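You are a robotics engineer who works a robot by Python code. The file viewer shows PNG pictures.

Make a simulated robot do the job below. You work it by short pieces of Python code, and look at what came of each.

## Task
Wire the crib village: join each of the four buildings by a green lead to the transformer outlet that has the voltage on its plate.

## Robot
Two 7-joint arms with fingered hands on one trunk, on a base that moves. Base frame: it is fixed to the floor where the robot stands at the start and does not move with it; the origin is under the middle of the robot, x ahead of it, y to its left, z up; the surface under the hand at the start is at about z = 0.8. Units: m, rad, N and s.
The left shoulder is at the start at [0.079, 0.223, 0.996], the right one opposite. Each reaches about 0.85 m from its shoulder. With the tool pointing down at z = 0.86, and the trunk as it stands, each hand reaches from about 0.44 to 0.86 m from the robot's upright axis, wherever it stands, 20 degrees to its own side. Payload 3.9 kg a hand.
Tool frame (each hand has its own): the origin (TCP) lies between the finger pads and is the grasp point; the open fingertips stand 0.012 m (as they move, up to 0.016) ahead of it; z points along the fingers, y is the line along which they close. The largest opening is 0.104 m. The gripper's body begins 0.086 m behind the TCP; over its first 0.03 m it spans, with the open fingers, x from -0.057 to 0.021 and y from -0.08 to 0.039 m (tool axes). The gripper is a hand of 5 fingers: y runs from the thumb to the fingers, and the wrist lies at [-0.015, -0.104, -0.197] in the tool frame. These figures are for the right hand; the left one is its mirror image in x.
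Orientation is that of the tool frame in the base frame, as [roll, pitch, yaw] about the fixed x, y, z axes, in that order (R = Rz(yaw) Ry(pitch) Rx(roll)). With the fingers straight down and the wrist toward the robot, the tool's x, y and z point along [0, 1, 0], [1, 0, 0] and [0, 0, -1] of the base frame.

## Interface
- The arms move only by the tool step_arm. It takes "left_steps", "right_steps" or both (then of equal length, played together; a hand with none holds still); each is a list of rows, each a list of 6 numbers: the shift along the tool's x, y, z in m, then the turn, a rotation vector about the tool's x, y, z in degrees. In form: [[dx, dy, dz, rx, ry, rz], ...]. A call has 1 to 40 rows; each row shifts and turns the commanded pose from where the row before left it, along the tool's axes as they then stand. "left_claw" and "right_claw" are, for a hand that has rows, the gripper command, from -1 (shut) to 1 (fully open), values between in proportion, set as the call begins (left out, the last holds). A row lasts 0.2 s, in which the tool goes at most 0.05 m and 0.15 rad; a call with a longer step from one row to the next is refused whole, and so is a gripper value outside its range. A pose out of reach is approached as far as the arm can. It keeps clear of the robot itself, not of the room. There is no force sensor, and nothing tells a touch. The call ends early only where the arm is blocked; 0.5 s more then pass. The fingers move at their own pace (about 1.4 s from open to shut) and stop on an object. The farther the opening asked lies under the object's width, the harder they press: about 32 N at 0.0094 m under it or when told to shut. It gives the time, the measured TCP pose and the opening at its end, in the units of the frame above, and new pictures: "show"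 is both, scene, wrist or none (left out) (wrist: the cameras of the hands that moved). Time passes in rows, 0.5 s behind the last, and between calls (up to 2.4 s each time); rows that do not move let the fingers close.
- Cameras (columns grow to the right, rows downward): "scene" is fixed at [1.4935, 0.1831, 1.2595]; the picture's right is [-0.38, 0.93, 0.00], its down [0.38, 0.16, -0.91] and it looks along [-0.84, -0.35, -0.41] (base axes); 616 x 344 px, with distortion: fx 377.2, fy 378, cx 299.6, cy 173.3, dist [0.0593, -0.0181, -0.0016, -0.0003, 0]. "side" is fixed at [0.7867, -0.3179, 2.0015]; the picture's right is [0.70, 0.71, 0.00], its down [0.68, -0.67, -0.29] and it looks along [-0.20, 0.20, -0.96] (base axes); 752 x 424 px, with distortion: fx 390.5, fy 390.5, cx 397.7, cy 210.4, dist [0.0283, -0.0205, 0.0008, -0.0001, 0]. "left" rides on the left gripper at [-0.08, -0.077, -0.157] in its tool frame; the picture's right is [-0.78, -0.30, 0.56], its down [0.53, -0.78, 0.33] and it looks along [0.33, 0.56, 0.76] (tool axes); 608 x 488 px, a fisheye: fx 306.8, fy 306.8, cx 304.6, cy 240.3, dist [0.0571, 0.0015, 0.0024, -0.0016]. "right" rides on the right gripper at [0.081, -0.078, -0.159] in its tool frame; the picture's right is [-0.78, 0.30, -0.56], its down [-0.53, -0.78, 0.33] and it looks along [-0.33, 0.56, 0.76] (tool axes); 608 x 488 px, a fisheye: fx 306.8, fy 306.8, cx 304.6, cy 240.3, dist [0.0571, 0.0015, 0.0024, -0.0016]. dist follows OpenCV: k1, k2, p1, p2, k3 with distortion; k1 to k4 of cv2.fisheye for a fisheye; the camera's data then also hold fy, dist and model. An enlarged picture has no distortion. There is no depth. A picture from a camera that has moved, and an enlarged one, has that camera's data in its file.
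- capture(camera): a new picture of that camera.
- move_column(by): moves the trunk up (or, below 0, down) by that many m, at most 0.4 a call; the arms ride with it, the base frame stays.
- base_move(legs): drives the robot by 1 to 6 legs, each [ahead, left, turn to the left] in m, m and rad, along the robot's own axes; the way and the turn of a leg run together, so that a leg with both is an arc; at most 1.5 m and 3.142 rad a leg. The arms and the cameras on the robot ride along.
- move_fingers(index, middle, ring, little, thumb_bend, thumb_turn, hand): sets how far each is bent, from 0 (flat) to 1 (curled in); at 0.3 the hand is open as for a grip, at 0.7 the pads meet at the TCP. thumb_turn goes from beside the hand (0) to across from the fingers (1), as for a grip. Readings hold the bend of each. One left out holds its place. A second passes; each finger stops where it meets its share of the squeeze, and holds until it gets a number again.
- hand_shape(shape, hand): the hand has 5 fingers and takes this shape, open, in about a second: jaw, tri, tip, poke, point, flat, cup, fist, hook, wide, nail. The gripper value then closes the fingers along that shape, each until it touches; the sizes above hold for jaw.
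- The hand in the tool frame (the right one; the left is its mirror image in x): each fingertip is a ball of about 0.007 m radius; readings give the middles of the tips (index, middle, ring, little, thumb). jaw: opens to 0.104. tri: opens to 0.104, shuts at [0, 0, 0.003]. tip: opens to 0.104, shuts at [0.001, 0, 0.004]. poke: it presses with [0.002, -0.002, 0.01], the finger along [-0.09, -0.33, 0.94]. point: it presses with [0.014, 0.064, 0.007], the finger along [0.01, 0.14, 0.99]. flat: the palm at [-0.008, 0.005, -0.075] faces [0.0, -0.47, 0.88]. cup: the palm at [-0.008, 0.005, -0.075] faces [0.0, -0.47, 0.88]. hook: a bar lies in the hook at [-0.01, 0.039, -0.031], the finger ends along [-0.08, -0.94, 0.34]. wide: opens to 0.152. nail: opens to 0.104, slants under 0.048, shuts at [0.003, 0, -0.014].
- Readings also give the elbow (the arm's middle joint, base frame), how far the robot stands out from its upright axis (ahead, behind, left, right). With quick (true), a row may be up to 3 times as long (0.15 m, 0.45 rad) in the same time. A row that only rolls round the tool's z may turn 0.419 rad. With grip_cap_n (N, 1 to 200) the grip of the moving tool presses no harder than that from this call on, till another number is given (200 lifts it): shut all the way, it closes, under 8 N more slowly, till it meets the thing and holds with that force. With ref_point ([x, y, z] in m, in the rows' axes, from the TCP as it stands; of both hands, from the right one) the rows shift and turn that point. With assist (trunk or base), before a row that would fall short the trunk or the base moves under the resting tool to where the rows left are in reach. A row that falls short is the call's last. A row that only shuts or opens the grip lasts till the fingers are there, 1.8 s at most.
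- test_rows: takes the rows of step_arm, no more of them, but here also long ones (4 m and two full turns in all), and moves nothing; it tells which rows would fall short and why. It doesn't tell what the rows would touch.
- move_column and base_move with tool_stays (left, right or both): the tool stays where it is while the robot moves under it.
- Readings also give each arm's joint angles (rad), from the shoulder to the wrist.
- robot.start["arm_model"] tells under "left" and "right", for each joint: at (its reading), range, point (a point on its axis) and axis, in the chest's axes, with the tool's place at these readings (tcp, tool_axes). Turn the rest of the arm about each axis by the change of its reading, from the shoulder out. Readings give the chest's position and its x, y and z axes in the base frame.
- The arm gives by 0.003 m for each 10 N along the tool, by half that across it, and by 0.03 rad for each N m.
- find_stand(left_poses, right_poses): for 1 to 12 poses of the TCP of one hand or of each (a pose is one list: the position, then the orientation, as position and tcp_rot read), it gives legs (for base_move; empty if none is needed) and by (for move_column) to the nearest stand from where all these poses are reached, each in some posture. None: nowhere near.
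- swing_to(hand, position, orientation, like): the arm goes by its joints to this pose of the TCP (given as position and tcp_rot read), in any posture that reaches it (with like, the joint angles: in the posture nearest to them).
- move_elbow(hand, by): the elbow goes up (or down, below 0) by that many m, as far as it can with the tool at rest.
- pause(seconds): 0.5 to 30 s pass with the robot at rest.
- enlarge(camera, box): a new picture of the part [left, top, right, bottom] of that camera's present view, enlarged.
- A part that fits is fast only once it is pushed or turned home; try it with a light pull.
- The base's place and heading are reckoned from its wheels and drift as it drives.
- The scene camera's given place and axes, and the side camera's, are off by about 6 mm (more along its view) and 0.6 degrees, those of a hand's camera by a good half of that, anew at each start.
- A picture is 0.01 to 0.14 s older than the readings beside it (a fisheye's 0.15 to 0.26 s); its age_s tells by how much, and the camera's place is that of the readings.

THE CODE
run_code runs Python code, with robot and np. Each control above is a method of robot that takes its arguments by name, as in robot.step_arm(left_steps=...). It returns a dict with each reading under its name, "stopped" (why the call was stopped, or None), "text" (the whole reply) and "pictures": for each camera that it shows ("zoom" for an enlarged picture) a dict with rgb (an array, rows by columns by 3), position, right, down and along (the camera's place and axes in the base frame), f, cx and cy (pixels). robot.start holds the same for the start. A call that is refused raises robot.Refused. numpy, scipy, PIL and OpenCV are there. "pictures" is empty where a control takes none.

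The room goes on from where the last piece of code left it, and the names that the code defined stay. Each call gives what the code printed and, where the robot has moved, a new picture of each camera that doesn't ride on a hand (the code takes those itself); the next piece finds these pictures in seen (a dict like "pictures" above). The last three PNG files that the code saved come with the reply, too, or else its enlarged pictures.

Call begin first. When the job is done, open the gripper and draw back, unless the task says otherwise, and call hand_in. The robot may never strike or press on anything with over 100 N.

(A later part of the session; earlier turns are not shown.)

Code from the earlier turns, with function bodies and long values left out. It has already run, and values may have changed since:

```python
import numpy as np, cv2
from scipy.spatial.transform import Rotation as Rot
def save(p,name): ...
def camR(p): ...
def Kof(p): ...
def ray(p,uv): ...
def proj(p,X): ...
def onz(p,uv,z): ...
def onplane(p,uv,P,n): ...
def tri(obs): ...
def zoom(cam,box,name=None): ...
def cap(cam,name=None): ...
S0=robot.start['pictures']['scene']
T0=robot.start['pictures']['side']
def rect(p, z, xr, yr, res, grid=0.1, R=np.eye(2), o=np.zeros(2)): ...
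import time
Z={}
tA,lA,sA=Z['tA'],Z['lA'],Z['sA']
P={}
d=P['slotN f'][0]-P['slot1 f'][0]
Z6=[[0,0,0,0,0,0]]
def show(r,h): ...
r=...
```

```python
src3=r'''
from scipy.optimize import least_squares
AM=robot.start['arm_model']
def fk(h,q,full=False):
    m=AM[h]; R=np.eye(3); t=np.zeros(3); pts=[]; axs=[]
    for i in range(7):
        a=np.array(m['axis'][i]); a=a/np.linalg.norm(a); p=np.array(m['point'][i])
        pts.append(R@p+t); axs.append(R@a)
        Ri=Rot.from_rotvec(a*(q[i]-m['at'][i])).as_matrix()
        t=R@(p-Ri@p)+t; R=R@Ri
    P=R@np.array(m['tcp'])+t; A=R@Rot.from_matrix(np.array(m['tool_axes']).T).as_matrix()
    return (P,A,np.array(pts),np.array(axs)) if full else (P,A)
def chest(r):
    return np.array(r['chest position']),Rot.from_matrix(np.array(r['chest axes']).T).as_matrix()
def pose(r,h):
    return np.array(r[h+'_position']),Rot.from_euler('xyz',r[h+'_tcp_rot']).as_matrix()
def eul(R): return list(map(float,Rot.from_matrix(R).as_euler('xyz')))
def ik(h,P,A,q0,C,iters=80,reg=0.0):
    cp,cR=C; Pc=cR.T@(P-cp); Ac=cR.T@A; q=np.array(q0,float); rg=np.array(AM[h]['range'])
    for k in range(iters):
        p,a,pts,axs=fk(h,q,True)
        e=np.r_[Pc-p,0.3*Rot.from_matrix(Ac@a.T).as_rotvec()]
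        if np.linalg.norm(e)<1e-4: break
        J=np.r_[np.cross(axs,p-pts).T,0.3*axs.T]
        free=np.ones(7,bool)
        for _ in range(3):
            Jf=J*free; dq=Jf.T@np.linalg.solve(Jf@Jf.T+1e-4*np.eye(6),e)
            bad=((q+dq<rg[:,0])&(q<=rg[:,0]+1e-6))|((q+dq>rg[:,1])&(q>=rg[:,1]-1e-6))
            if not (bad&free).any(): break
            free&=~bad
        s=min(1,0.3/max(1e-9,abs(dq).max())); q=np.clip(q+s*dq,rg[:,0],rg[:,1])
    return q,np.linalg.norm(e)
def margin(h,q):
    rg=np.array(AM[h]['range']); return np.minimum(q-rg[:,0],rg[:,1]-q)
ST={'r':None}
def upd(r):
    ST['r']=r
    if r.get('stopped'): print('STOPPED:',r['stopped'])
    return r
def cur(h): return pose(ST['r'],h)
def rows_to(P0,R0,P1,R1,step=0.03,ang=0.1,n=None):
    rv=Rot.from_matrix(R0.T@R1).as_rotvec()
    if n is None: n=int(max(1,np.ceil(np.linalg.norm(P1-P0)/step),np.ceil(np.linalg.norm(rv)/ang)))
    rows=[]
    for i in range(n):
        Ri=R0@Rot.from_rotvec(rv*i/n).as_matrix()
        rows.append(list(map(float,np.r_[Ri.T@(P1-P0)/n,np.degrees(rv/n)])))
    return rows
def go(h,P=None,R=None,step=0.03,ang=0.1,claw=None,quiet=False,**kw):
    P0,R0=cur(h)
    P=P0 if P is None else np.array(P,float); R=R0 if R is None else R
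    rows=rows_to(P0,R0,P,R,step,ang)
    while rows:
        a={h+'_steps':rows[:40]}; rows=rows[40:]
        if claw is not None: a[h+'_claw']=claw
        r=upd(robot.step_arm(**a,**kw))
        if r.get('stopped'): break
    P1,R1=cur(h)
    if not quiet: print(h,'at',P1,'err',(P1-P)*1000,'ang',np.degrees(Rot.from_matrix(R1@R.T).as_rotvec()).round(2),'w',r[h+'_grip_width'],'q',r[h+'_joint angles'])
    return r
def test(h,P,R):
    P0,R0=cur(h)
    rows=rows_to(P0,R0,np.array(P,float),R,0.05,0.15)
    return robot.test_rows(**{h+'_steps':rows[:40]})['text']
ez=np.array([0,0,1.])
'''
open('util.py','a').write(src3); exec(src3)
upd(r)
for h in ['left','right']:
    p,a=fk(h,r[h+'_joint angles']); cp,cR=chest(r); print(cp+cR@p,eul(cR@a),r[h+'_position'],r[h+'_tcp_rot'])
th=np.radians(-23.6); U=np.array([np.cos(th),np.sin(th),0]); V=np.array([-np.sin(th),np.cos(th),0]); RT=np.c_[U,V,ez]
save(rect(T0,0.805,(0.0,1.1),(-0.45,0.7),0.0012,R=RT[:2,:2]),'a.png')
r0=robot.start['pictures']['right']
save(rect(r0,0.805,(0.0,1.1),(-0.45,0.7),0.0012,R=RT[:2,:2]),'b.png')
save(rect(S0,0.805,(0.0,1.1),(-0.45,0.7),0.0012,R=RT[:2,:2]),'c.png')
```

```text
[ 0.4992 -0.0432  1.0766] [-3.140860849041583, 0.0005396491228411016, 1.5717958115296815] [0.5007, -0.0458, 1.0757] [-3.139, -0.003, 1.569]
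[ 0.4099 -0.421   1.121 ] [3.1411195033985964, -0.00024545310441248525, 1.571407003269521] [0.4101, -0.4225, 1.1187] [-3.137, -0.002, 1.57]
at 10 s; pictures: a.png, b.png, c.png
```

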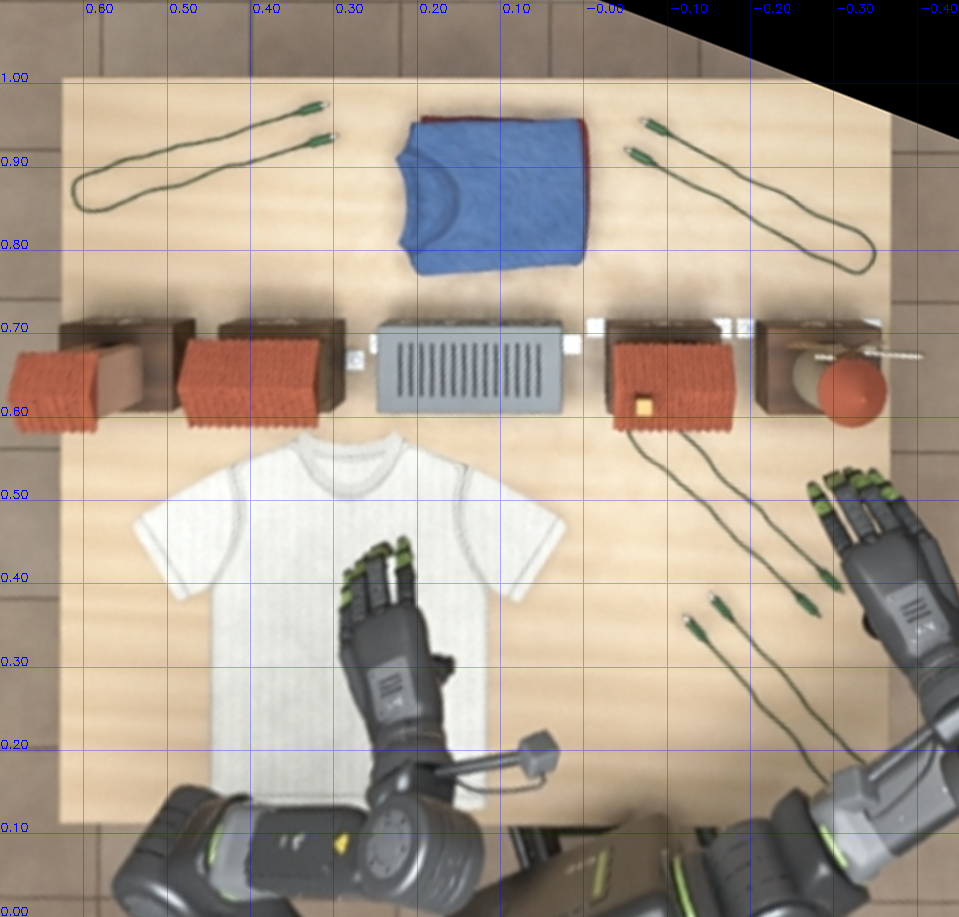

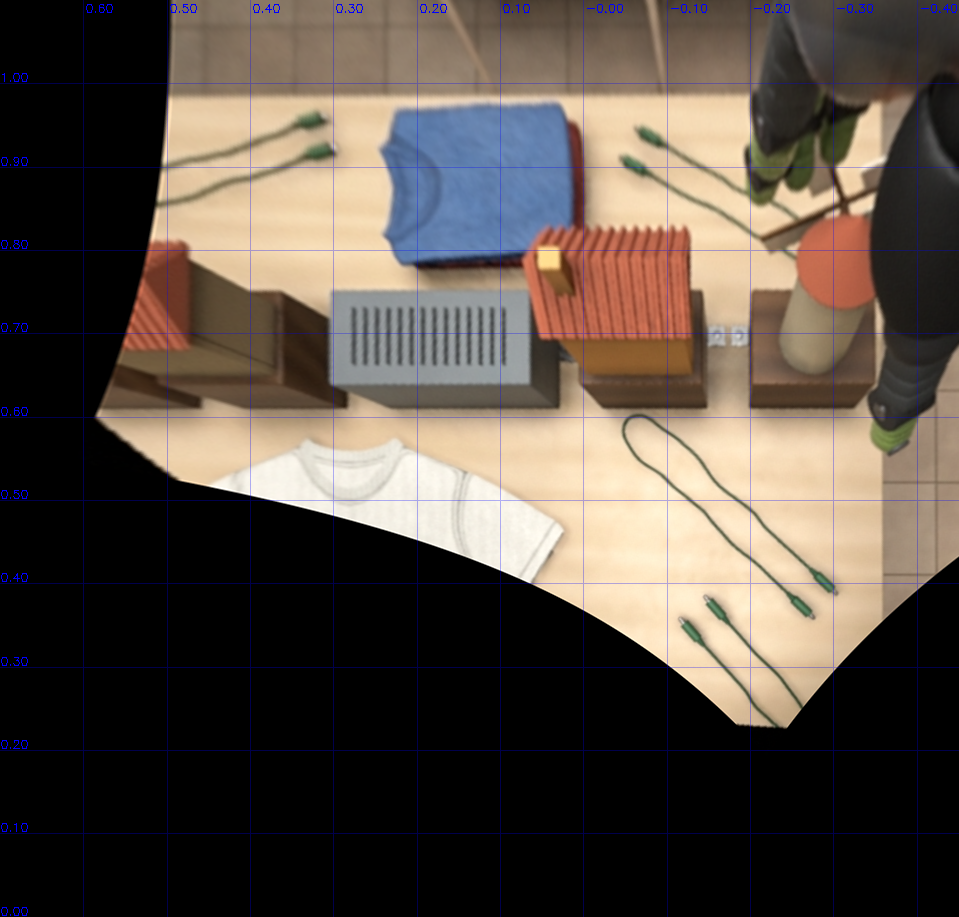

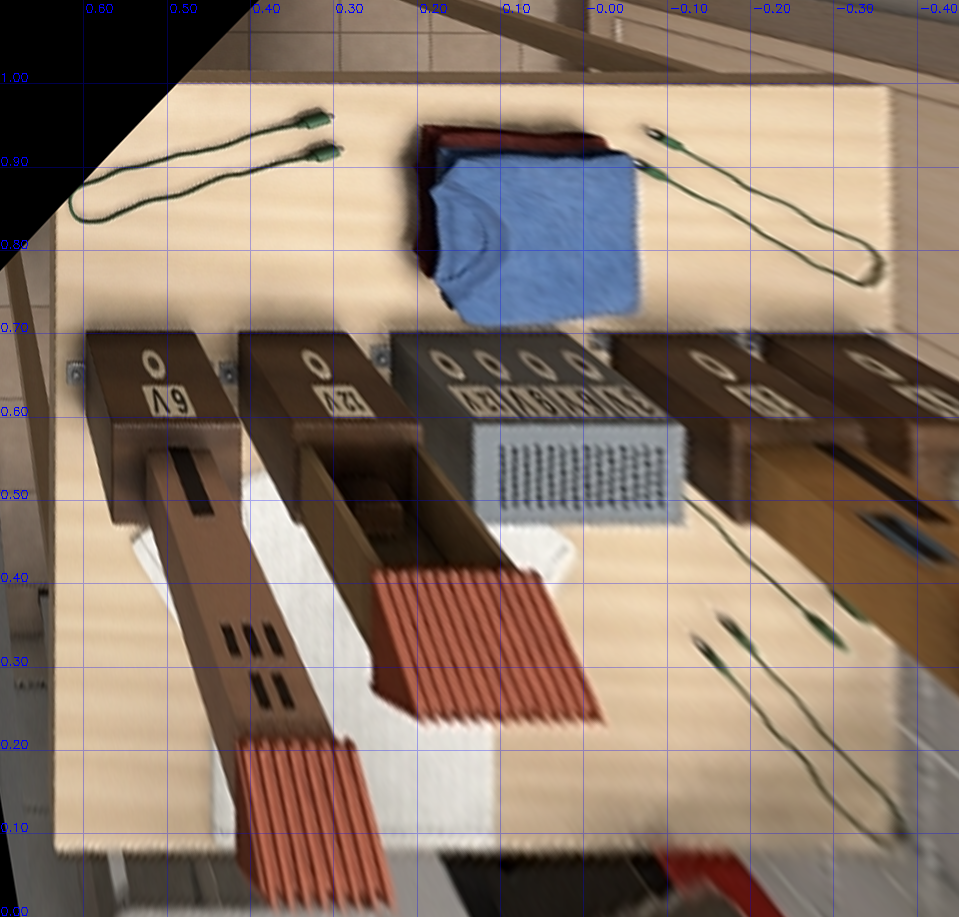

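```python
Z['b1']=zoom('side',[0,0,380,214],'z0.png')
Z['b2']=zoom('side',[0,140,300,424],'z1.png')
Z['b3']=zoom('scene',[0,20,400,344],'z2.png')
```

```text
at 10 s; pictures: z0.png, z1.png, z2.png
```

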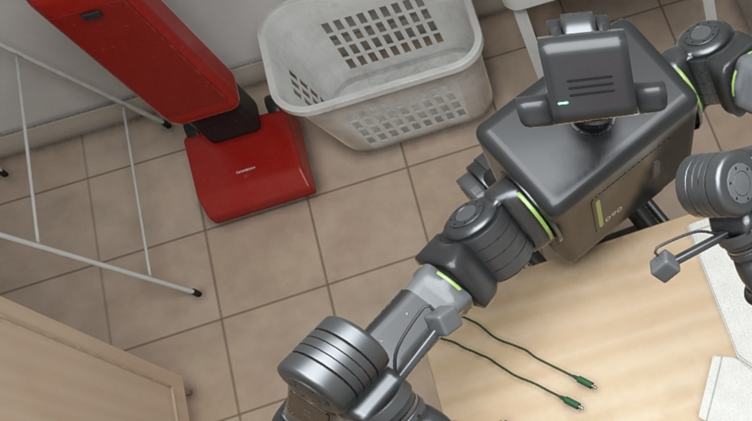

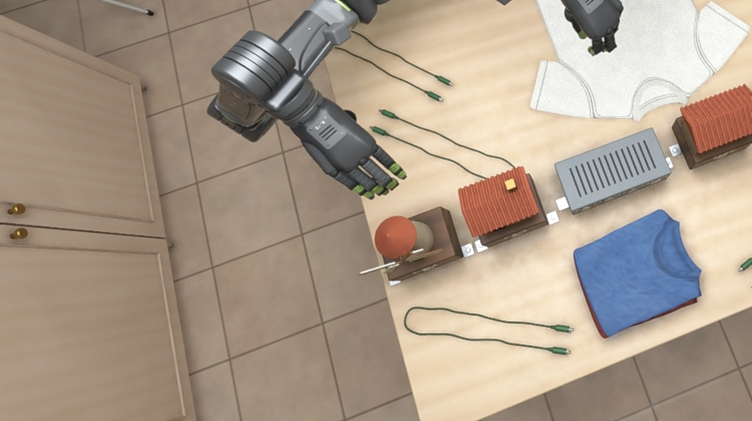

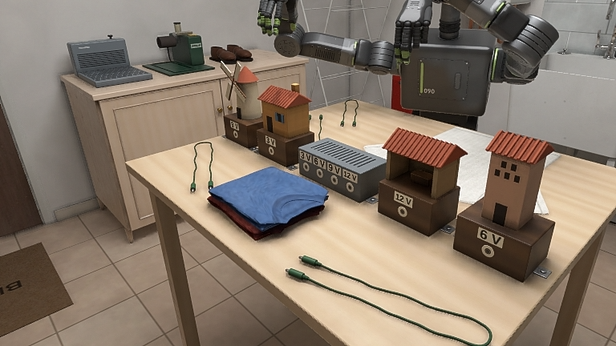

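```python
def T(p): return np.array(p)@RT
def W(u,v,z): return RT@np.array([u,v,z],float)
b1,b2,b3=Z['b1'],Z['b2'],Z['b3']
for nm,p,uv,z in [('rack foot',b1,(198,293),0),('vac L',b1,(215,222),0),('vac R',b1,(316,192),0),('basket bottom L',b1,(358,150),0),('basket bottom R',b1,(492,108),0),('basket rim',b1,(290,112),0.3),('basket rim R',b1,(480,55),0.3),('sink leg',b1,(545,90),0),('cab foot',b1,(188,392),0),('cab foot mid',b2,(170,244),0),('cab foot 1',b2,(145,88),0),('cab foot near',b3,(131,241),0),('table leg',b3,(190,345),0.1)]:
    print(nm,T(onz(p,uv,z)))
print('knob',T(tri([(b2,(18,235)),(b3,(219,110))])[0]))
print('cab top corner',T(onz(b3,(96,95),0.85)),T(onz(b3,(96,95),0.9)))
for nm,uv in [('iron foot',(652,219)),('iron foot',(593,119))]: print(nm,T(onz(T0,uv,0)))
save(rect(T0,0.0,(-1.3,1.9),(-1.7,1.9),0.004,grid=0.25,R=RT[:2,:2]),'a.png')
L0=robot.start['pictures']['left']
save(rect(r0,0.0,(0.3,3.3),(-2.2,1.5),0.004,grid=0.25,R=RT[:2,:2]),'b.png')
save(rect(L0,0.0,(0.3,3.3),(-1.2,2.5),0.004,grid=0.25,R=RT[:2,:2]),'c.png')
```

```text
rack foot [-0.6445 -1.1939  0.    ]
vac L [-0.8579 -1.1116  0.    ]
vac R [-0.8515 -0.8145  0.    ]
basket bottom L [-0.9506 -0.667   0.    ]
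basket bottom R [-0.9512 -0.2487  0.    ]
basket rim [-0.8597 -0.7054  0.3   ]
basket rim R [-0.8572 -0.1944  0.3   ]
sink leg [-0.9565 -0.0775  0.    ]
cab foot [-0.3533 -1.2659  0.    ]
cab foot mid [ 0.2364 -1.2664  0.    ]
cab foot 1 [-0.3517 -1.2604  0.    ]
cab foot near [ 0.8126 -1.2755  0.    ]
table leg [ 0.9334 -0.3302  0.1   ]
knob [ 0.2724 -1.1895  0.6202]
cab top corner [ 0.8764 -0.9937  0.85  ] [ 0.9276 -0.7789  0.9   ]
iron foot [0.8165 1.4723 0.    ]
iron foot [0.1832 1.4749 0.    ]
at 10 s; pictures: a.png, b.png, c.png
```

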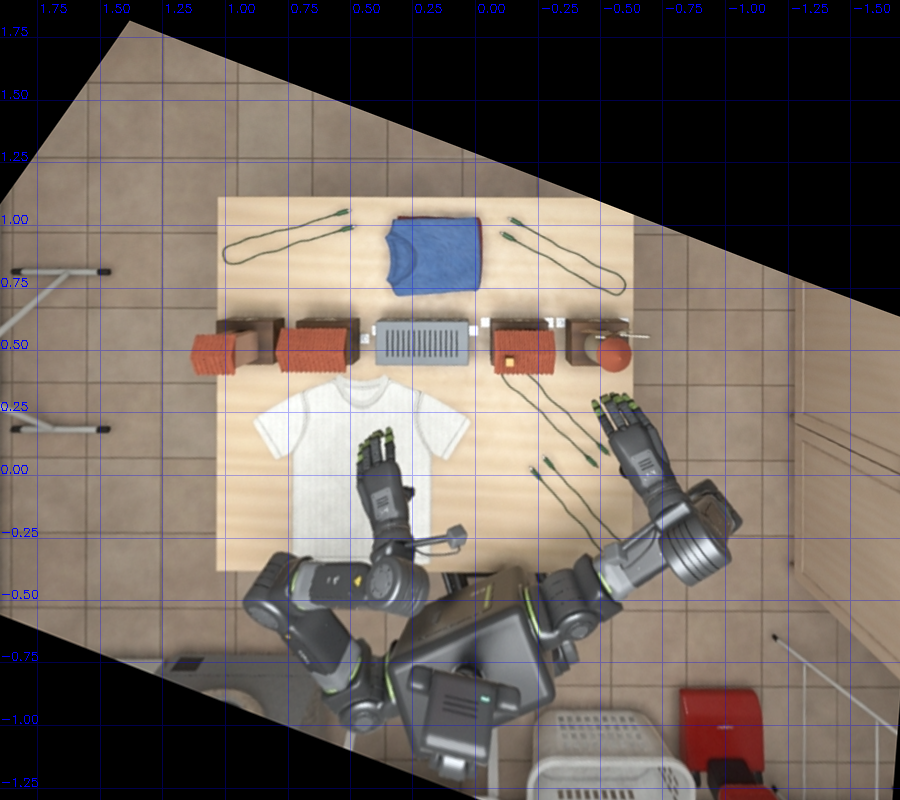

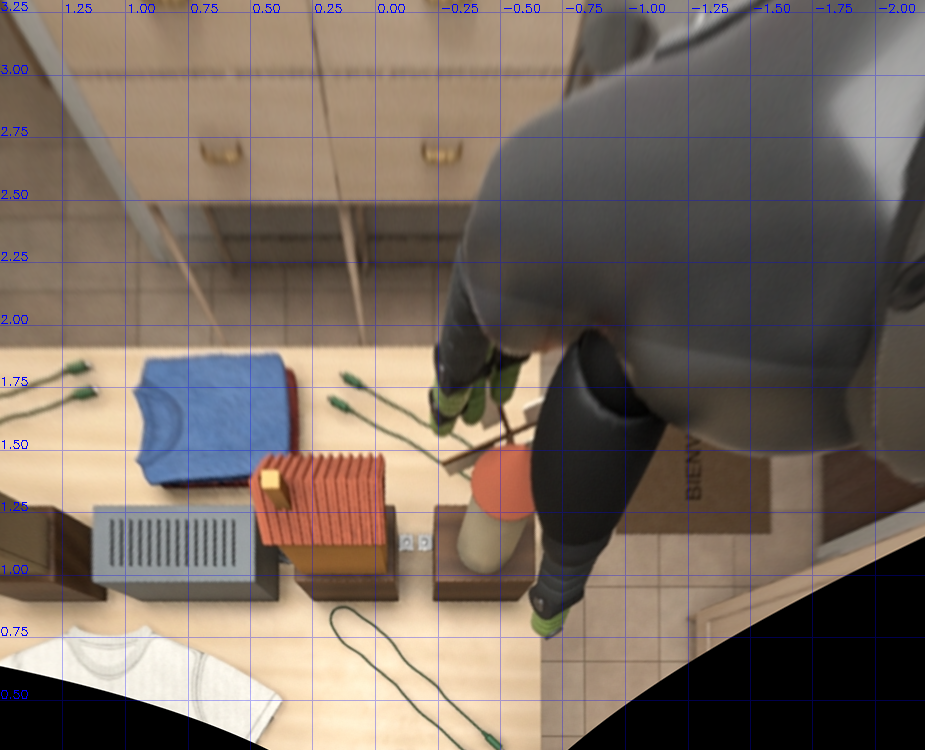

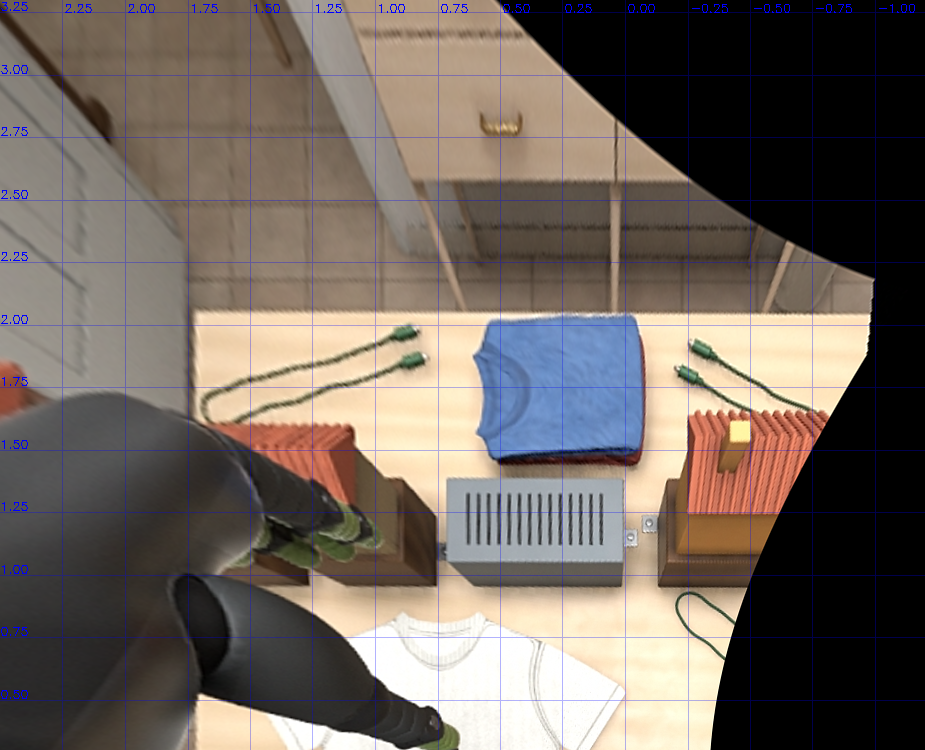

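```python
r=upd(robot.base_move(legs=[[-0.2,0,0],[0,0,-0.408]]))
print(r['text'])
```

```text
t: 13.3
left_position: [0.2417, -0.2421, 1.074]
left_tcp_rot: [-3.137, 0.0, 1.155]
left_grip_width: 0.0136
left_shape: tri
left_bend: [0.64, 0.65, 0.95, 0.96, 0.65, 1.0]
left_fingertips: [[-0.0077, 0.0147, 0.004], [0.009, 0.0139, 0.0049], [0.0252, -0.0075, -0.0557], [0.036, -0.0081, -0.0618], [0.0004, -0.015, 0.0031]]
left_joint angles: [2.15, 0.07, -1.049, 1.496, 1.185, -2.018, 1.255]
left_elbow: [0.2489, 0.0547, 1.1138]
right_position: [0.008, -0.5518, 1.1164]
right_tcp_rot: [-3.138, -0.003, 1.156]
right_grip_width: 0.1038
right_shape: jaw
right_bend: [0.3, 0.3, 0.3, 0.3, 0.3, 0.97]
right_fingertips: [[0.0061, 0.0578, 0.0024], [-0.0109, 0.0584, 0.0037], [-0.0277, 0.0596, 0.0003], [-0.0434, 0.0576, -0.0188], [0.0005, -0.059, 0.0019]]
right_joint angles: [2.293, 1.26, -0.97, 1.698, 1.574, -2.014, 0.422]
right_elbow: [-0.2495, -0.5544, 1.0583]
trunk travel left (down, up): [-0.128, 0.263]
robot x, y, heading: [-0.2006, 0.0036, -0.414]
stands out: [0.555, 0.438, 0.296, 0.601]
chest position: [-0.1594, -0.0176, 1.0051]
chest axes: [[0.8868, -0.3913, -0.2458], [0.4041, 0.9147, 0.0018], [0.2242, -0.1009, 0.9693]]
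at 13 s; pictures: scene, side
```

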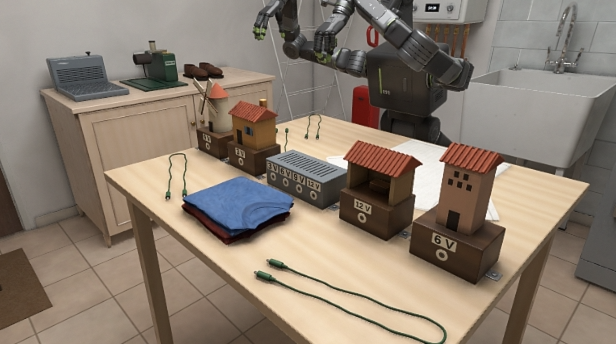

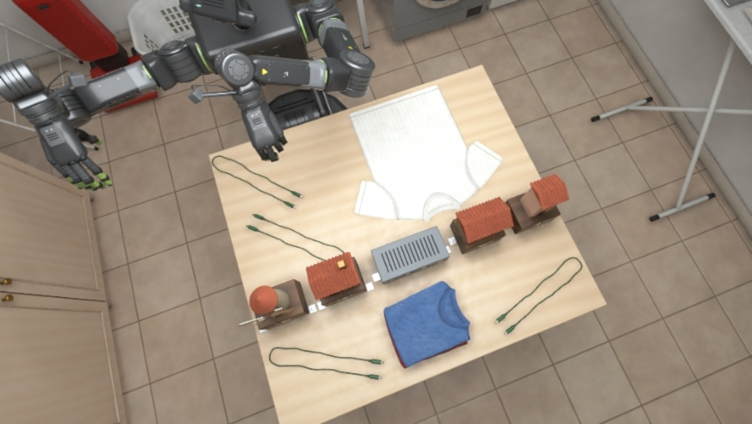

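```python
src4=r'''
CAMT={}
for h in ['left','right']:
    p=robot.start['pictures'][h]; P_,R_=pose(robot.start,h)
    CAMT[h]=(R_.T@(p['position']-P_),Rot.from_matrix(R_.T@camR(p)).as_matrix())
def look_pose(h,cpos,target,roll):
    z=np.array(target)-cpos; z/=np.linalg.norm(z)
    x=np.cross(z,ez); x/=np.linalg.norm(x); y=np.cross(z,x)
    Rc=np.c_[x,y,z]@Rot.from_euler('z',roll).as_matrix()
    R=Rc@CAMT[h][1].T
    return cpos-R@CAMT[h][0],R
def armpts(h,q,C):
    p,a,pts,axs=fk(h,q,True); return C[0]+np.r_[pts[[1,3,5]],[p]]@C[1].T
'''
open('util.py','a').write(src4); exec(src4)
print(CAMT)
C=chest(ST['r']); q0=np.array(ST['r']['right_joint angles'])
for cp in [W(0.1,-0.65,0.95),W(-0.1,-0.7,0.9)]:
  for roll in np.arange(-np.pi,np.pi,np.pi/6):
    P,R=look_pose('right',cp,W(-0.18,-0.08,0.3),roll)
    q,e=ik('right',P,R,q0,C,200)
    if e<1e-3: print(T(cp),round(roll,2),q,margin('right',q).min().round(2),T(P),np.abs(q-q0).max().round(2))
```

```text
{'left': (array([-0.0804, -0.0767, -0.1543]), array([[-0.7781,  0.5323,  0.3335],
       [-0.2925, -0.777 ,  0.5574],
       [ 0.5559,  0.3362,  0.7603]])), 'right': (array([ 0.0797, -0.0771, -0.1585]), array([[-0.7761, -0.5357, -0.3327],
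       [ 0.2965, -0.7756,  0.5572],
       [-0.5565,  0.3338,  0.7609]]))}
[ 0.1  -0.65  0.95] -3.14 [ 2.1077  2.2172 -1.6626  2.0006  2.1032 -1.8512  1.7607] 0.16 [ 0.0332 -0.5062  0.8391] 1.34
[ 0.1  -0.65  0.95] -2.62 [ 2.3134  2.1548 -1.7084  2.1104  1.9955 -2.0031  2.4561] 0.0 [ 0.051  -0.5027  0.8345] 2.03
[ 0.1  -0.65  0.95] -2.09 [ 2.01    1.9945 -1.5678  2.1295  2.0247 -1.921   3.002 ] 0.0 [ 0.0661 -0.5068  0.8245] 2.58
[ 0.1  -0.65  0.95] -1.57 [ 1.9447  1.8284 -1.5909  2.0512  2.0509 -1.9757 -2.7312] 0.03 [ 0.0747 -0.5172  0.8116] 3.15
[ 0.1  -0.65  0.95] -1.05 [ 1.5303  1.7002 -1.3308  1.9025  2.1292 -1.9788 -2.2913] 0.03 [ 0.0743 -0.5313  0.7994] 2.71
[ 0.1  -0.65  0.95] -0.52 [ 0.9695  1.6296 -0.8974  1.7263  2.217  -2.0071 -1.8892] 0.0 [ 0.0652 -0.5452  0.7912] 2.31
[ 0.1  -0.65  0.95] -0.0 [ 0.3545  1.6248 -0.414   1.5656  2.3281 -2.0071 -1.5184] 0.0 [ 0.0496 -0.5553  0.789 ] 1.94
[ 0.1  -0.65  0.95] 0.52 [ 1.2505  1.6239 -1.3708  1.4607  2.4124 -2.0071 -1.0998] 0.0 [ 0.0319 -0.5588  0.7936] 1.52
[ 0.1  -0.65  0.95] 1.05 [ 1.682   1.7176 -1.8175  1.4422  2.4711 -1.9605 -0.644 ] 0.05 [ 0.0167 -0.5548  0.8036] 1.07
[ 0.1  -0.65  0.95] 1.57 [ 1.7416  1.8665 -1.834   1.5167  2.4763 -1.8733 -0.1403] 0.13 [ 0.0082 -0.5444  0.8165] 0.9
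[ 0.1  -0.65  0.95] 2.09 [ 1.9329  2.0482 -1.8351  1.6603  2.3619 -1.8318  0.4749] 0.18 [ 0.0085 -0.5303  0.8287] 0.87
[ 0.1  -0.65  0.95] 2.62 [ 2.1703  2.1956 -1.7882  1.8359  2.181  -1.8879  1.1638] 0.12 [ 0.0177 -0.5163  0.837 ] 0.94
[-0.1 -0.7  0.9] -3.14 [ 1.137   2.5645 -1.8602  1.9325  2.5673 -1.2398  0.9457] 0.0 [-0.1173 -0.5389  0.7942] 1.3
[-0.1 -0.7  0.9] -2.62 [ 0.7743  2.5656 -1.7453  2.0823  2.687  -1.0097  1.3663] 0.0 [-0.0994 -0.5412  0.7895] 1.52
[-0.1 -0.7  0.9] -1.57 [ 1.9244  2.403  -1.6756  2.1088  1.9016 -1.9789 -2.9514] 0.03 [-0.0817 -0.5618  0.7659] 3.37
[-0.1 -0.7  0.9] -1.05 [ 1.8577  2.2436 -1.7614  1.9755  1.9715 -1.9853 -2.4627] 0.02 [-0.0866 -0.5746  0.7533] 2.88
[-0.1 -0.7  0.9] -0.52 [ 1.8057  2.1268 -1.861   1.7922  2.0728 -1.9856 -2.0556] 0.02 [-0.0998 -0.5846  0.7447] 2.48
[-0.1 -0.7  0.9] -0.0 [ 1.7738  2.0624 -1.9697  1.6057  2.1931 -1.9819 -1.6902] 0.03 [-0.1178 -0.5891  0.7425] 2.11
[-0.1 -0.7  0.9] 0.52 [ 1.7942  2.0673 -2.076   1.461   2.2991 -1.984  -1.3045] 0.02 [-0.1357 -0.5868  0.7472] 1.73
[-0.1 -0.7  0.9] 1.05 [ 1.8999  2.1747 -2.1155  1.3978  2.3211 -2.0071 -0.8204] 0.0 [-0.1487 -0.5784  0.7576] 1.24
[-0.1 -0.7  0.9] 1.57 [ 1.9802  2.3452 -2.0308  1.4363  2.274  -2.0071 -0.2657] 0.0 [-0.1534 -0.5662  0.7709] 1.09
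[-0.1 -0.7  0.9] 2.09 [ 2.0623  2.5312 -1.8744  1.5642  2.1654 -2.0071  0.3369] 0.0 [-0.1485 -0.5534  0.7835] 1.27
[-0.1 -0.7  0.9] 2.62 [ 1.6049  2.5605 -1.8891  1.7442  2.3653 -1.6058  0.6411] 0.01 [-0.1353 -0.5434  0.792 ] 1.3
at 13 s; pictures: none, as the robot has not moved
```

```python
P,R=look_pose('right',W(0.05,-0.72,1.0),W(-0.18,-0.08,0.3),2.09)
print(T(P)); print(test('right',P,R))
r=go('right',P,R)
p=cap('right','r.png')
```

```text
[-0.0275 -0.5913  0.8782]
right hand would fall short: row 4, 5, 6, 7, 8, 9 (row 4: joint 1, 6 at its end (1 is at the shoulder); short by 0.028 m and 0.122 rad; another posture of the arm reaches the last pose; with assist the robot looks for a place from which the rows are in reach)
right fingertips at the last pose, as now bent (base frame): [[-0.228, -0.534, 0.834], [-0.242, -0.533, 0.825], [-0.256, -0.537, 0.816], [-0.271, -0.556, 0.812], [-0.294, -0.522, 0.931]]
right at [-0.0689 -0.5461  1.0494] err [193.0183 -15.2888 171.2375] ang [-58.63 -16.57  21.54] w 0.1038 q [2.211, 1.552, -1.072, 1.731, 1.89, -2.012, 0.607]
at 16 s; pictures: scene, side, r.png
```

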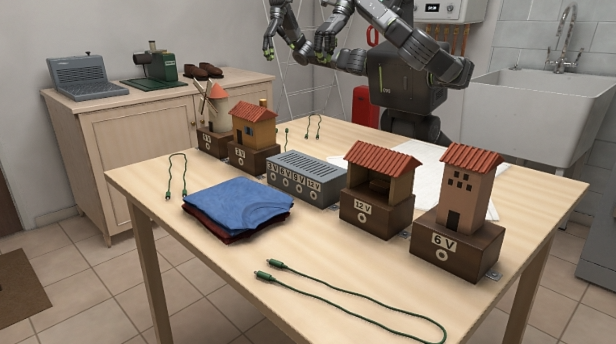

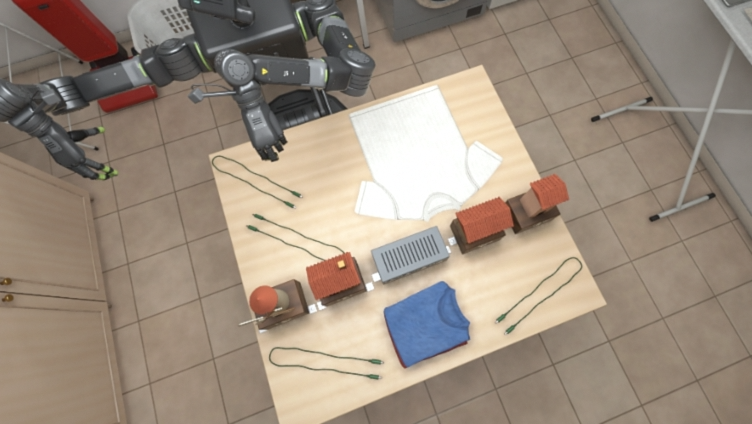

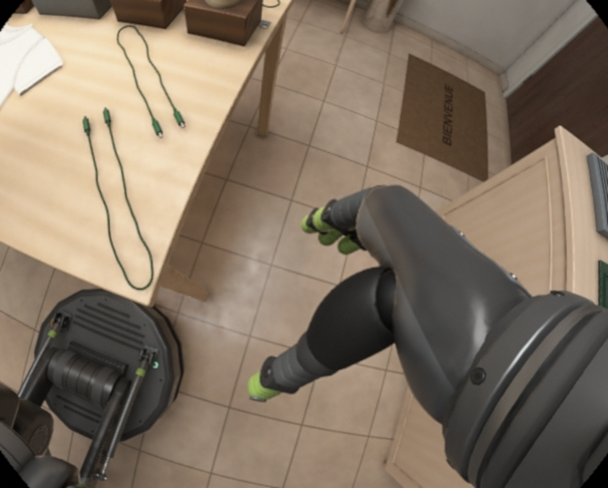

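```python
print(ST['r']['text'])
pr=p
save(rect(pr,0.0,(-0.7,2.3),(-1.8,0.4),0.003,grid=0.25,R=RT[:2,:2]),'a.png')
for z in [0,0.1,0.2,0.3]:
    print(z,T(onz(pr,(183,372),z)),T(onz(pr,(90,290),z)),T(onz(pr,(36,350),z)),T(onz(pr,(125,440),z)))
print(T([-0.2006,0.0036,0]))
```

```text
t: 15.5
left_position: [0.2419, -0.2417, 1.0747]
left_tcp_rot: [-3.139, 0.0, 1.155]
left_grip_width: 0.0136
left_shape: tri
left_bend: [0.64, 0.65, 0.95, 0.96, 0.65, 1.0]
left_fingertips: [[-0.0077, 0.0147, 0.004], [0.009, 0.0139, 0.0049], [0.0252, -0.0075, -0.0557], [0.036, -0.0081, -0.0618], [0.0004, -0.015, 0.0031]]
left_joint angles: [2.129, 0.075, -1.058, 1.506, 1.18, -2.007, 1.258]
left_elbow: [0.2477, 0.0554, 1.1152]
right_position: [-0.0689, -0.5461, 1.0494]
right_tcp_rot: [-2.829, -0.309, 0.95]
right_grip_width: 0.1038
right_shape: jaw
right_bend: [0.3, 0.3, 0.3, 0.3, 0.3, 0.97]
right_fingertips: [[0.0061, 0.0578, 0.0024], [-0.0109, 0.0584, 0.0037], [-0.0277, 0.0596, 0.0003], [-0.0434, 0.0576, -0.0188], [0.0005, -0.059, 0.0019]]
right_joint angles: [2.211, 1.552, -1.072, 1.731, 1.89, -2.012, 0.607]
right_elbow: [-0.3324, -0.5402, 1.0204]
right hand out of reach, approached as far as the arm can: row 5 (row 5: joint 1, 6 at its end (1 is at the shoulder); short by 0.009 m and 0.035 rad)
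right joints allow a turn about the tool's z of: [0.0, -1.396]
trunk travel left (down, up): [-0.128, 0.263]
robot x, y, heading: [-0.2006, 0.0036, -0.414]
stands out: [0.554, 0.437, 0.297, 0.608]
chest position: [-0.1627, -0.0169, 1.0099]
chest axes: [[0.8891, -0.3918, -0.2367], [0.4038, 0.9149, 0.0024], [0.2156, -0.0977, 0.9716]]
0 [-0.1597 -0.3193  0.    ] [0.0176 0.1621 0.    ] [-0.3191  0.3342  0.    ] [-0.5224 -0.1604  0.    ]
0.1 [-0.1359 -0.3338  0.1   ] [0.0271 0.1089 0.1   ] [-0.2824  0.2671  0.1   ] [-0.4694 -0.1877  0.1   ]
0.2 [-0.1121 -0.3482  0.2   ] [0.0366 0.0557 0.2   ] [-0.2458  0.2     0.2   ] [-0.4164 -0.2149  0.2   ]
0.3 [-0.0883 -0.3627  0.3   ] [0.0461 0.0024 0.3   ] [-0.2092  0.1329  0.3   ] [-0.3633 -0.2422  0.3   ]
[-0.1853 -0.077   0.    ]
at 16 s; pictures: a.png
```

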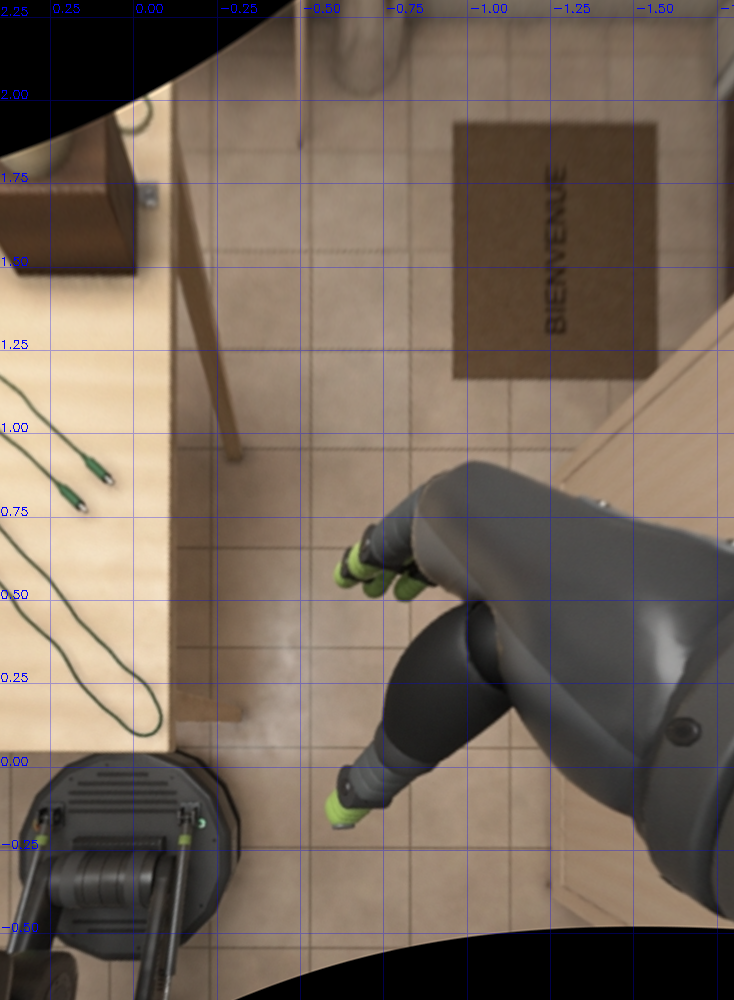

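```python
src5=r'''
def graspR(h,pdir,a):
    # plug axis pdir (horizontal unit), a = lean in deg. a>0: plug toward little-finger side (P-), hand leaning back
    pdir=np.array(pdir,float); pdir=pdir/np.linalg.norm(pdir); ar=np.radians(a)
    dn=-ez-pdir*np.dot(-ez,pdir); dn/=np.linalg.norm(dn)
    z=pdir*np.sin(ar)+dn*np.cos(ar)
    xl=pdir*np.cos(ar)-dn*np.sin(ar)
    x=xl if h=='left' else -xl
    return np.c_[x,np.cross(z,x),z]
def chest_at(xy,head,dz=0.0,pitch=14.2):
    Rz=Rot.from_euler('z',head).as_matrix()
    return np.r_[xy[:2],0]+Rz@np.array([0.0447,-0.0014,1.005+dz]),Rz@Rot.from_euler('y',np.radians(pitch)).as_matrix()
rng=np.random.default_rng(0)
def best_ik(h,P,R,C,n=12):
    out=[]; rg=np.array(AM[h]['range'])
    for i in range(n):
        q0=np.array([1.2,0.8,-0.8,1.3,1.0,-1.2,0.5])+rng.normal(0,0.7,7); q0=np.clip(q0,rg[:,0],rg[:,1])
        q,e=ik(h,P,R,q0,C,60)
        if e<1e-3: out.append(q)
    return out
'''
open('util.py','a').write(src5); exec(src5)
C0=chest_at(np.zeros(2),0)
t0=time.time()
for dx in [0.5,0.6]:
  for dy in [-0.1,0.1,0.3]:
    P=np.array([dx,dy,0.84]); R=graspR('left',[1,0,0],40)
    qs=best_ik('left',P,R,C0)
    qs=[q for q in qs if armpts('left',q,C0)[1,2]>0.92]
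    qs.sort(key=lambda q:-margin('left',q).min())
    if qs: print(dx,dy,qs[0].round(2),margin('left',qs[0]).min().round(2),armpts('left',qs[0],C0)[1:3].round(2).tolist())
    else: print(dx,dy,'none')
print(time.time()-t0)
```

```text
0.5 -0.1 [ 1.92  0.31 -1.66  2.    0.84 -0.93  0.18] 0.51 [[0.4, 0.31, 1.03], [0.38, 0.0, 1.0]]
0.5 0.1 [ 1.85  0.99 -1.59  2.27  1.12 -0.76 -0.33] 0.25 [[0.28, 0.49, 1.0], [0.38, 0.2, 1.0]]
0.5 0.3 [ 0.    2.01 -0.02  2.08 -0.44  0.37  1.13] 0.43 [[0.13, 0.52, 1.13], [0.38, 0.4, 1.0]]
0.6 -0.1 [ 1.92  0.28 -1.69  1.64  1.07 -0.72 -0.16] 0.68 [[0.4, 0.29, 1.03], [0.48, 0.0, 1.0]]
0.6 0.1 [ 1.71  0.84 -1.41  1.88  1.33 -0.77 -0.7 ] 0.63 [[0.31, 0.45, 0.97], [0.48, 0.2, 1.0]]
0.6 0.3 [ 1.27  1.16 -0.84  1.72  1.77 -0.98 -1.43] 0.79 [[0.21, 0.52, 0.93], [0.48, 0.4, 1.0]]
2.248767375946045
at 16 s; pictures: none, as the robot has not moved
```

```python
r=upd(robot.move_column(by=0.22)); print(r['text'])
C=chest(r)
for q in [[0.6,0.1,0,2.1,0,0,0],[0.6,0.1,-0.2,2.1,1.57,-0.6,0],[0.6,0.1,-0.2,2.1,1.57,0.6,0],[0.5,0.1,-0.1,2.1,0,-1.0,0],[0.5,0.1,-0.1,2.1,0,1.0,0],[0,0.15,0,0.3,0,0,0]]:
    for h in ['left','right']:
        p,a=fk(h,q); pts=armpts(h,q,C); A=RT.T@C[1]@a
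        print(q,h,'elbow,wrist,tcp',(T(pts[1:])-T([-0.2006,0.0036,0])).round(2).tolist(),'x',A[:,0].round(2),'z',A[:,2].round(2))
```

```text
t: 19.3
left_position: [0.2418, -0.2439, 1.2945]
left_tcp_rot: [-3.139, 0.001, 1.156]
left_grip_width: 0.0136
left_shape: tri
left_bend: [0.64, 0.65, 0.95, 0.96, 0.65, 1.0]
left_fingertips: [[-0.0077, 0.0147, 0.004], [0.009, 0.0139, 0.0049], [0.0252, -0.0075, -0.0557], [0.036, -0.0081, -0.0618], [0.0004, -0.015, 0.0031]]
left_joint angles: [1.728, -0.03, -0.888, 1.311, 0.841, -2.009, 0.993]
left_elbow: [0.1879, 0.0496, 1.2982]
right_position: [-0.071, -0.5465, 1.2694]
right_tcp_rot: [-2.833, -0.309, 0.951]
right_grip_width: 0.1038
right_shape: jaw
right_bend: [0.3, 0.3, 0.3, 0.3, 0.3, 0.97]
right_fingertips: [[0.0061, 0.0578, 0.0024], [-0.0109, 0.0584, 0.0037], [-0.0277, 0.0596, 0.0003], [-0.0434, 0.0576, -0.0188], [0.0005, -0.059, 0.0019]]
right_joint angles: [1.454, 1.382, -0.583, 1.62, 1.719, -1.995, 0.569]
right_elbow: [-0.3349, -0.5283, 1.2466]
trunk travel left (down, up): [-0.353, 0.039]
robot x, y, heading: [-0.2006, 0.0036, -0.414]
stands out: [0.555, 0.333, 0.284, 0.607]
chest position: [-0.2227, 0.0093, 1.2377]
chest axes: [[0.9148, -0.4037, -0.0077], [0.4038, 0.9149, 0.0027], [0.006, -0.0056, 1.0]]
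[0.6, 0.1, 0, 2.1, 0, 0, 0] left elbow,wrist,tcp [[0.22, 0.25, 0.98], [0.36, 0.24, 1.24], [0.49, 0.22, 1.42]] x [-0.05  1.    0.08] z [0.89 0.01 0.46]
[0.6, 0.1, 0, 2.1, 0, 0, 0] right elbow,wrist,tcp [[0.21, -0.26, 0.98], [0.36, -0.25, 1.24], [0.49, -0.22, 1.42]] x [ 0.06  0.99 -0.08] z [ 0.89 -0.02  0.46]
[0.6, 0.1, -0.2, 2.1, 1.57, -0.6, 0] left elbow,wrist,tcp [[0.22, 0.25, 0.98], [0.36, 0.18, 1.23], [0.4, -0.0, 1.35]] x [ 0.9  -0.02 -0.44] z [ 0.03 -0.99  0.1 ]
[0.6, 0.1, -0.2, 2.1, 1.57, -0.6, 0] right elbow,wrist,tcp [[0.21, -0.25, 0.98], [0.36, -0.19, 1.23], [0.4, -0.0, 1.35]] x [-0.9  -0.01  0.44] z [0.04 0.99 0.1 ]
[0.6, 0.1, -0.2, 2.1, 1.57, 0.6, 0] left elbow,wrist,tcp [[0.22, 0.25, 0.98], [0.36, 0.18, 1.23], [0.45, 0.23, 1.44]] x [ 0.9  -0.02 -0.44] z [ 0.42 -0.27  0.87]
[0.6, 0.1, -0.2, 2.1, 1.57, 0.6, 0] right elbow,wrist,tcp [[0.21, -0.25, 0.98], [0.36, -0.19, 1.23], [0.44, -0.24, 1.44]] x [-0.9  -0.01  0.44] z [0.42 0.26 0.87]
[0.5, 0.1, -0.1, 2.1, 0, -1.0, 0] left elbow,wrist,tcp [[0.19, 0.25, 0.96], [0.36, 0.21, 1.2], [0.58, 0.19, 1.17]] x [0.04 0.99 0.14] z [ 0.81  0.04 -0.58]
[0.5, 0.1, -0.1, 2.1, 0, -1.0, 0] right elbow,wrist,tcp [[0.19, -0.26, 0.96], [0.36, -0.22, 1.2], [0.58, -0.2, 1.17]] x [-0.04  0.99 -0.13] z [ 0.81 -0.05 -0.58]
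[0.5, 0.1, -0.1, 2.1, 0, 1.0, 0] left elbow,wrist,tcp [[0.19, 0.25, 0.96], [0.36, 0.21, 1.2], [0.3, 0.17, 1.41]] x [0.04 0.99 0.14] z [ 0.19 -0.14  0.97]
[0.5, 0.1, -0.1, 2.1, 0, 1.0, 0] right elbow,wrist,tcp [[0.19, -0.26, 0.96], [0.36, -0.22, 1.2], [0.3, -0.18, 1.41]] x [-0.04  0.99 -0.13] z [0.19 0.14 0.97]
[0, 0.15, 0, 0.3, 0, 0, 0] left elbow,wrist,tcp [[0.03, 0.27, 0.91], [0.1, 0.31, 0.62], [0.13, 0.33, 0.4]] x [0.01 0.99 0.15] z [-0.34  0.14 -0.93]
[0, 0.15, 0, 0.3, 0, 0, 0] right elbow,wrist,tcp [[0.03, -0.27, 0.91], [0.1, -0.32, 0.62], [0.13, -0.34, 0.4]] x [ 0.    0.99 -0.15] z [-0.34 -0.14 -0.93]
at 19 s; pictures: scene, side
```

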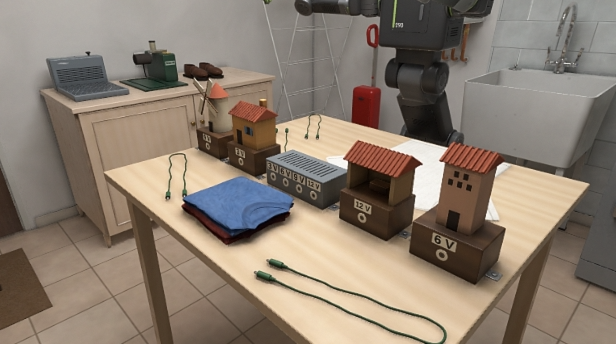

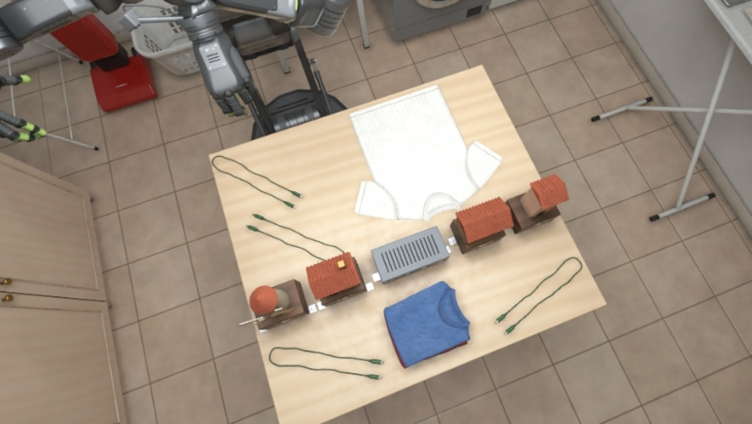

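```python
src6=r'''
def swingq(h,q):
    C=chest(ST['r']); p,a=fk(h,q)
    r=upd(robot.swing_to(hand=h,position=list(map(float,C[0]+C[1]@p)),orientation=eul(C[1]@a),like=list(map(float,q))))
    print(h,r[h+'_joint angles'],r['stands out']); return r
QT=[0.8,0.1,-0.05,2.15,0,-1.6,0]
def baseT():
    b=ST['r']['robot x, y, heading']; return np.r_[T([b[0],b[1],0])[:2],np.degrees(b[2]-th)]
'''
open('util.py','a').write(src6); exec(src6)
for h in ['right','left']:
    print((T(armpts(h,QT,C)[1:])-T([-0.2006,0.0036,0])).round(2).tolist())
    try: swingq(h,QT)
    except robot.Refused as e: print('refused',e)
print(baseT())
cap('left','l.png');cap('right','r.png')
```

```text
[[0.26, -0.26, 1.02], [0.34, -0.23, 1.31], [0.55, -0.23, 1.23]]
right [1.415, 0.972, -1.112, 2.161, 0.431, -1.342, 1.066] [0.602, 0.329, 0.285, 0.558]
[[0.26, 0.25, 1.02], [0.34, 0.22, 1.31], [0.55, 0.22, 1.23]]
left [1.428, 0.972, -1.117, 2.152, 0.438, -1.34, 1.066] [0.603, 0.329, 0.556, 0.557]
[-0.1853 -0.077  -0.1205]
at 25 s; pictures: scene, side, l.png, r.png
```

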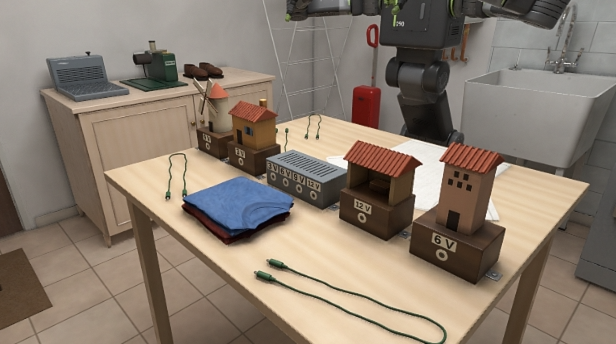

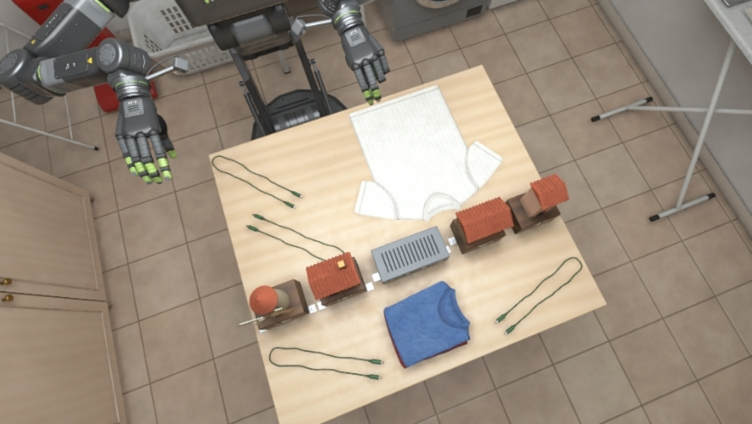

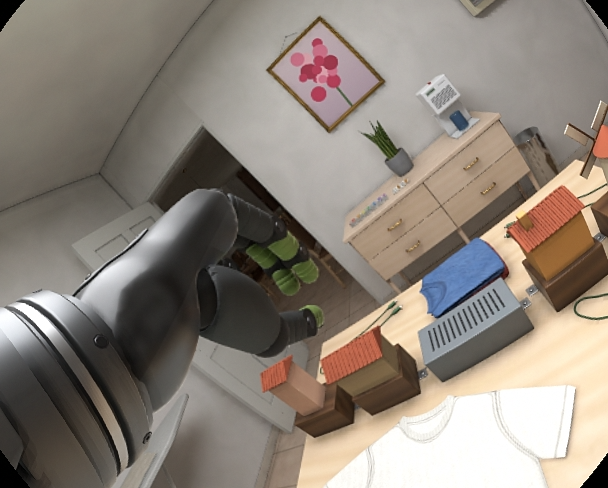

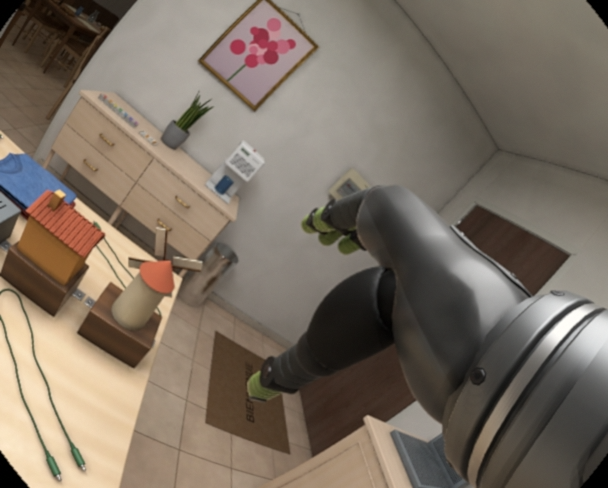

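```python
for h in ['left','right']:
    print(ST['r'][h+'_elbow'])
    r=upd(robot.move_elbow(hand=h,by=-0.2)); print(r[h+'_elbow'],r[h+'_joint angles'],r['stands out'])
print(r['text'])
```

```text
[0.1914, 0.3609, 1.2243]
[0.1403, 0.1207, 1.0268] [0.813, 0.073, -0.031, 2.152, -0.014, -1.614, -0.028] [0.602, 0.332, 0.295, 0.557]
[-0.2011, -0.5253, 1.2196]
[-0.0626, -0.3306, 1.0242] [0.799, 0.077, -0.035, 2.157, -0.009, -1.607, -0.024] [0.602, 0.332, 0.297, 0.297]
t: 29.4
left_position: [0.3933, -0.01, 1.2341]
left_tcp_rot: [2.443, -0.103, 1.194]
left_grip_width: 0.0136
left_shape: tri
left_bend: [0.64, 0.65, 0.95, 0.96, 0.65, 1.0]
left_fingertips: [[-0.0077, 0.0147, 0.004], [0.009, 0.0139, 0.0049], [0.0252, -0.0075, -0.0557], [0.036, -0.0081, -0.0618], [0.0004, -0.015, 0.0031]]
left_joint angles: [0.813, 0.075, -0.035, 2.152, -0.014, -1.613, -0.026]
left_elbow: [0.14, 0.1208, 1.028]
right_position: [0.2094, -0.4265, 1.2289]
right_tcp_rot: [2.448, 0.107, 1.12]
right_grip_width: 0.1039
right_shape: jaw
right_bend: [0.3, 0.3, 0.3, 0.3, 0.3, 0.97]
right_fingertips: [[0.0061, 0.0578, 0.0024], [-0.0109, 0.0584, 0.0037], [-0.0277, 0.0596, 0.0003], [-0.0434, 0.0576, -0.0188], [0.0005, -0.059, 0.0019]]
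right_joint angles: [0.799, 0.077, -0.035, 2.157, -0.009, -1.607, -0.024]
right_elbow: [-0.0626, -0.3306, 1.0242]
trunk travel left (down, up): [-0.353, 0.039]
robot x, y, heading: [-0.2006, 0.0036, -0.414]
stands out: [0.602, 0.332, 0.297, 0.297]
chest position: [-0.2212, 0.0127, 1.2393]
chest axes: [[0.9148, -0.4038, -0.0079], [0.4038, 0.9148, -0.0007], [0.0075, -0.0026, 1.0]]
at 29 s; pictures: scene, side
```

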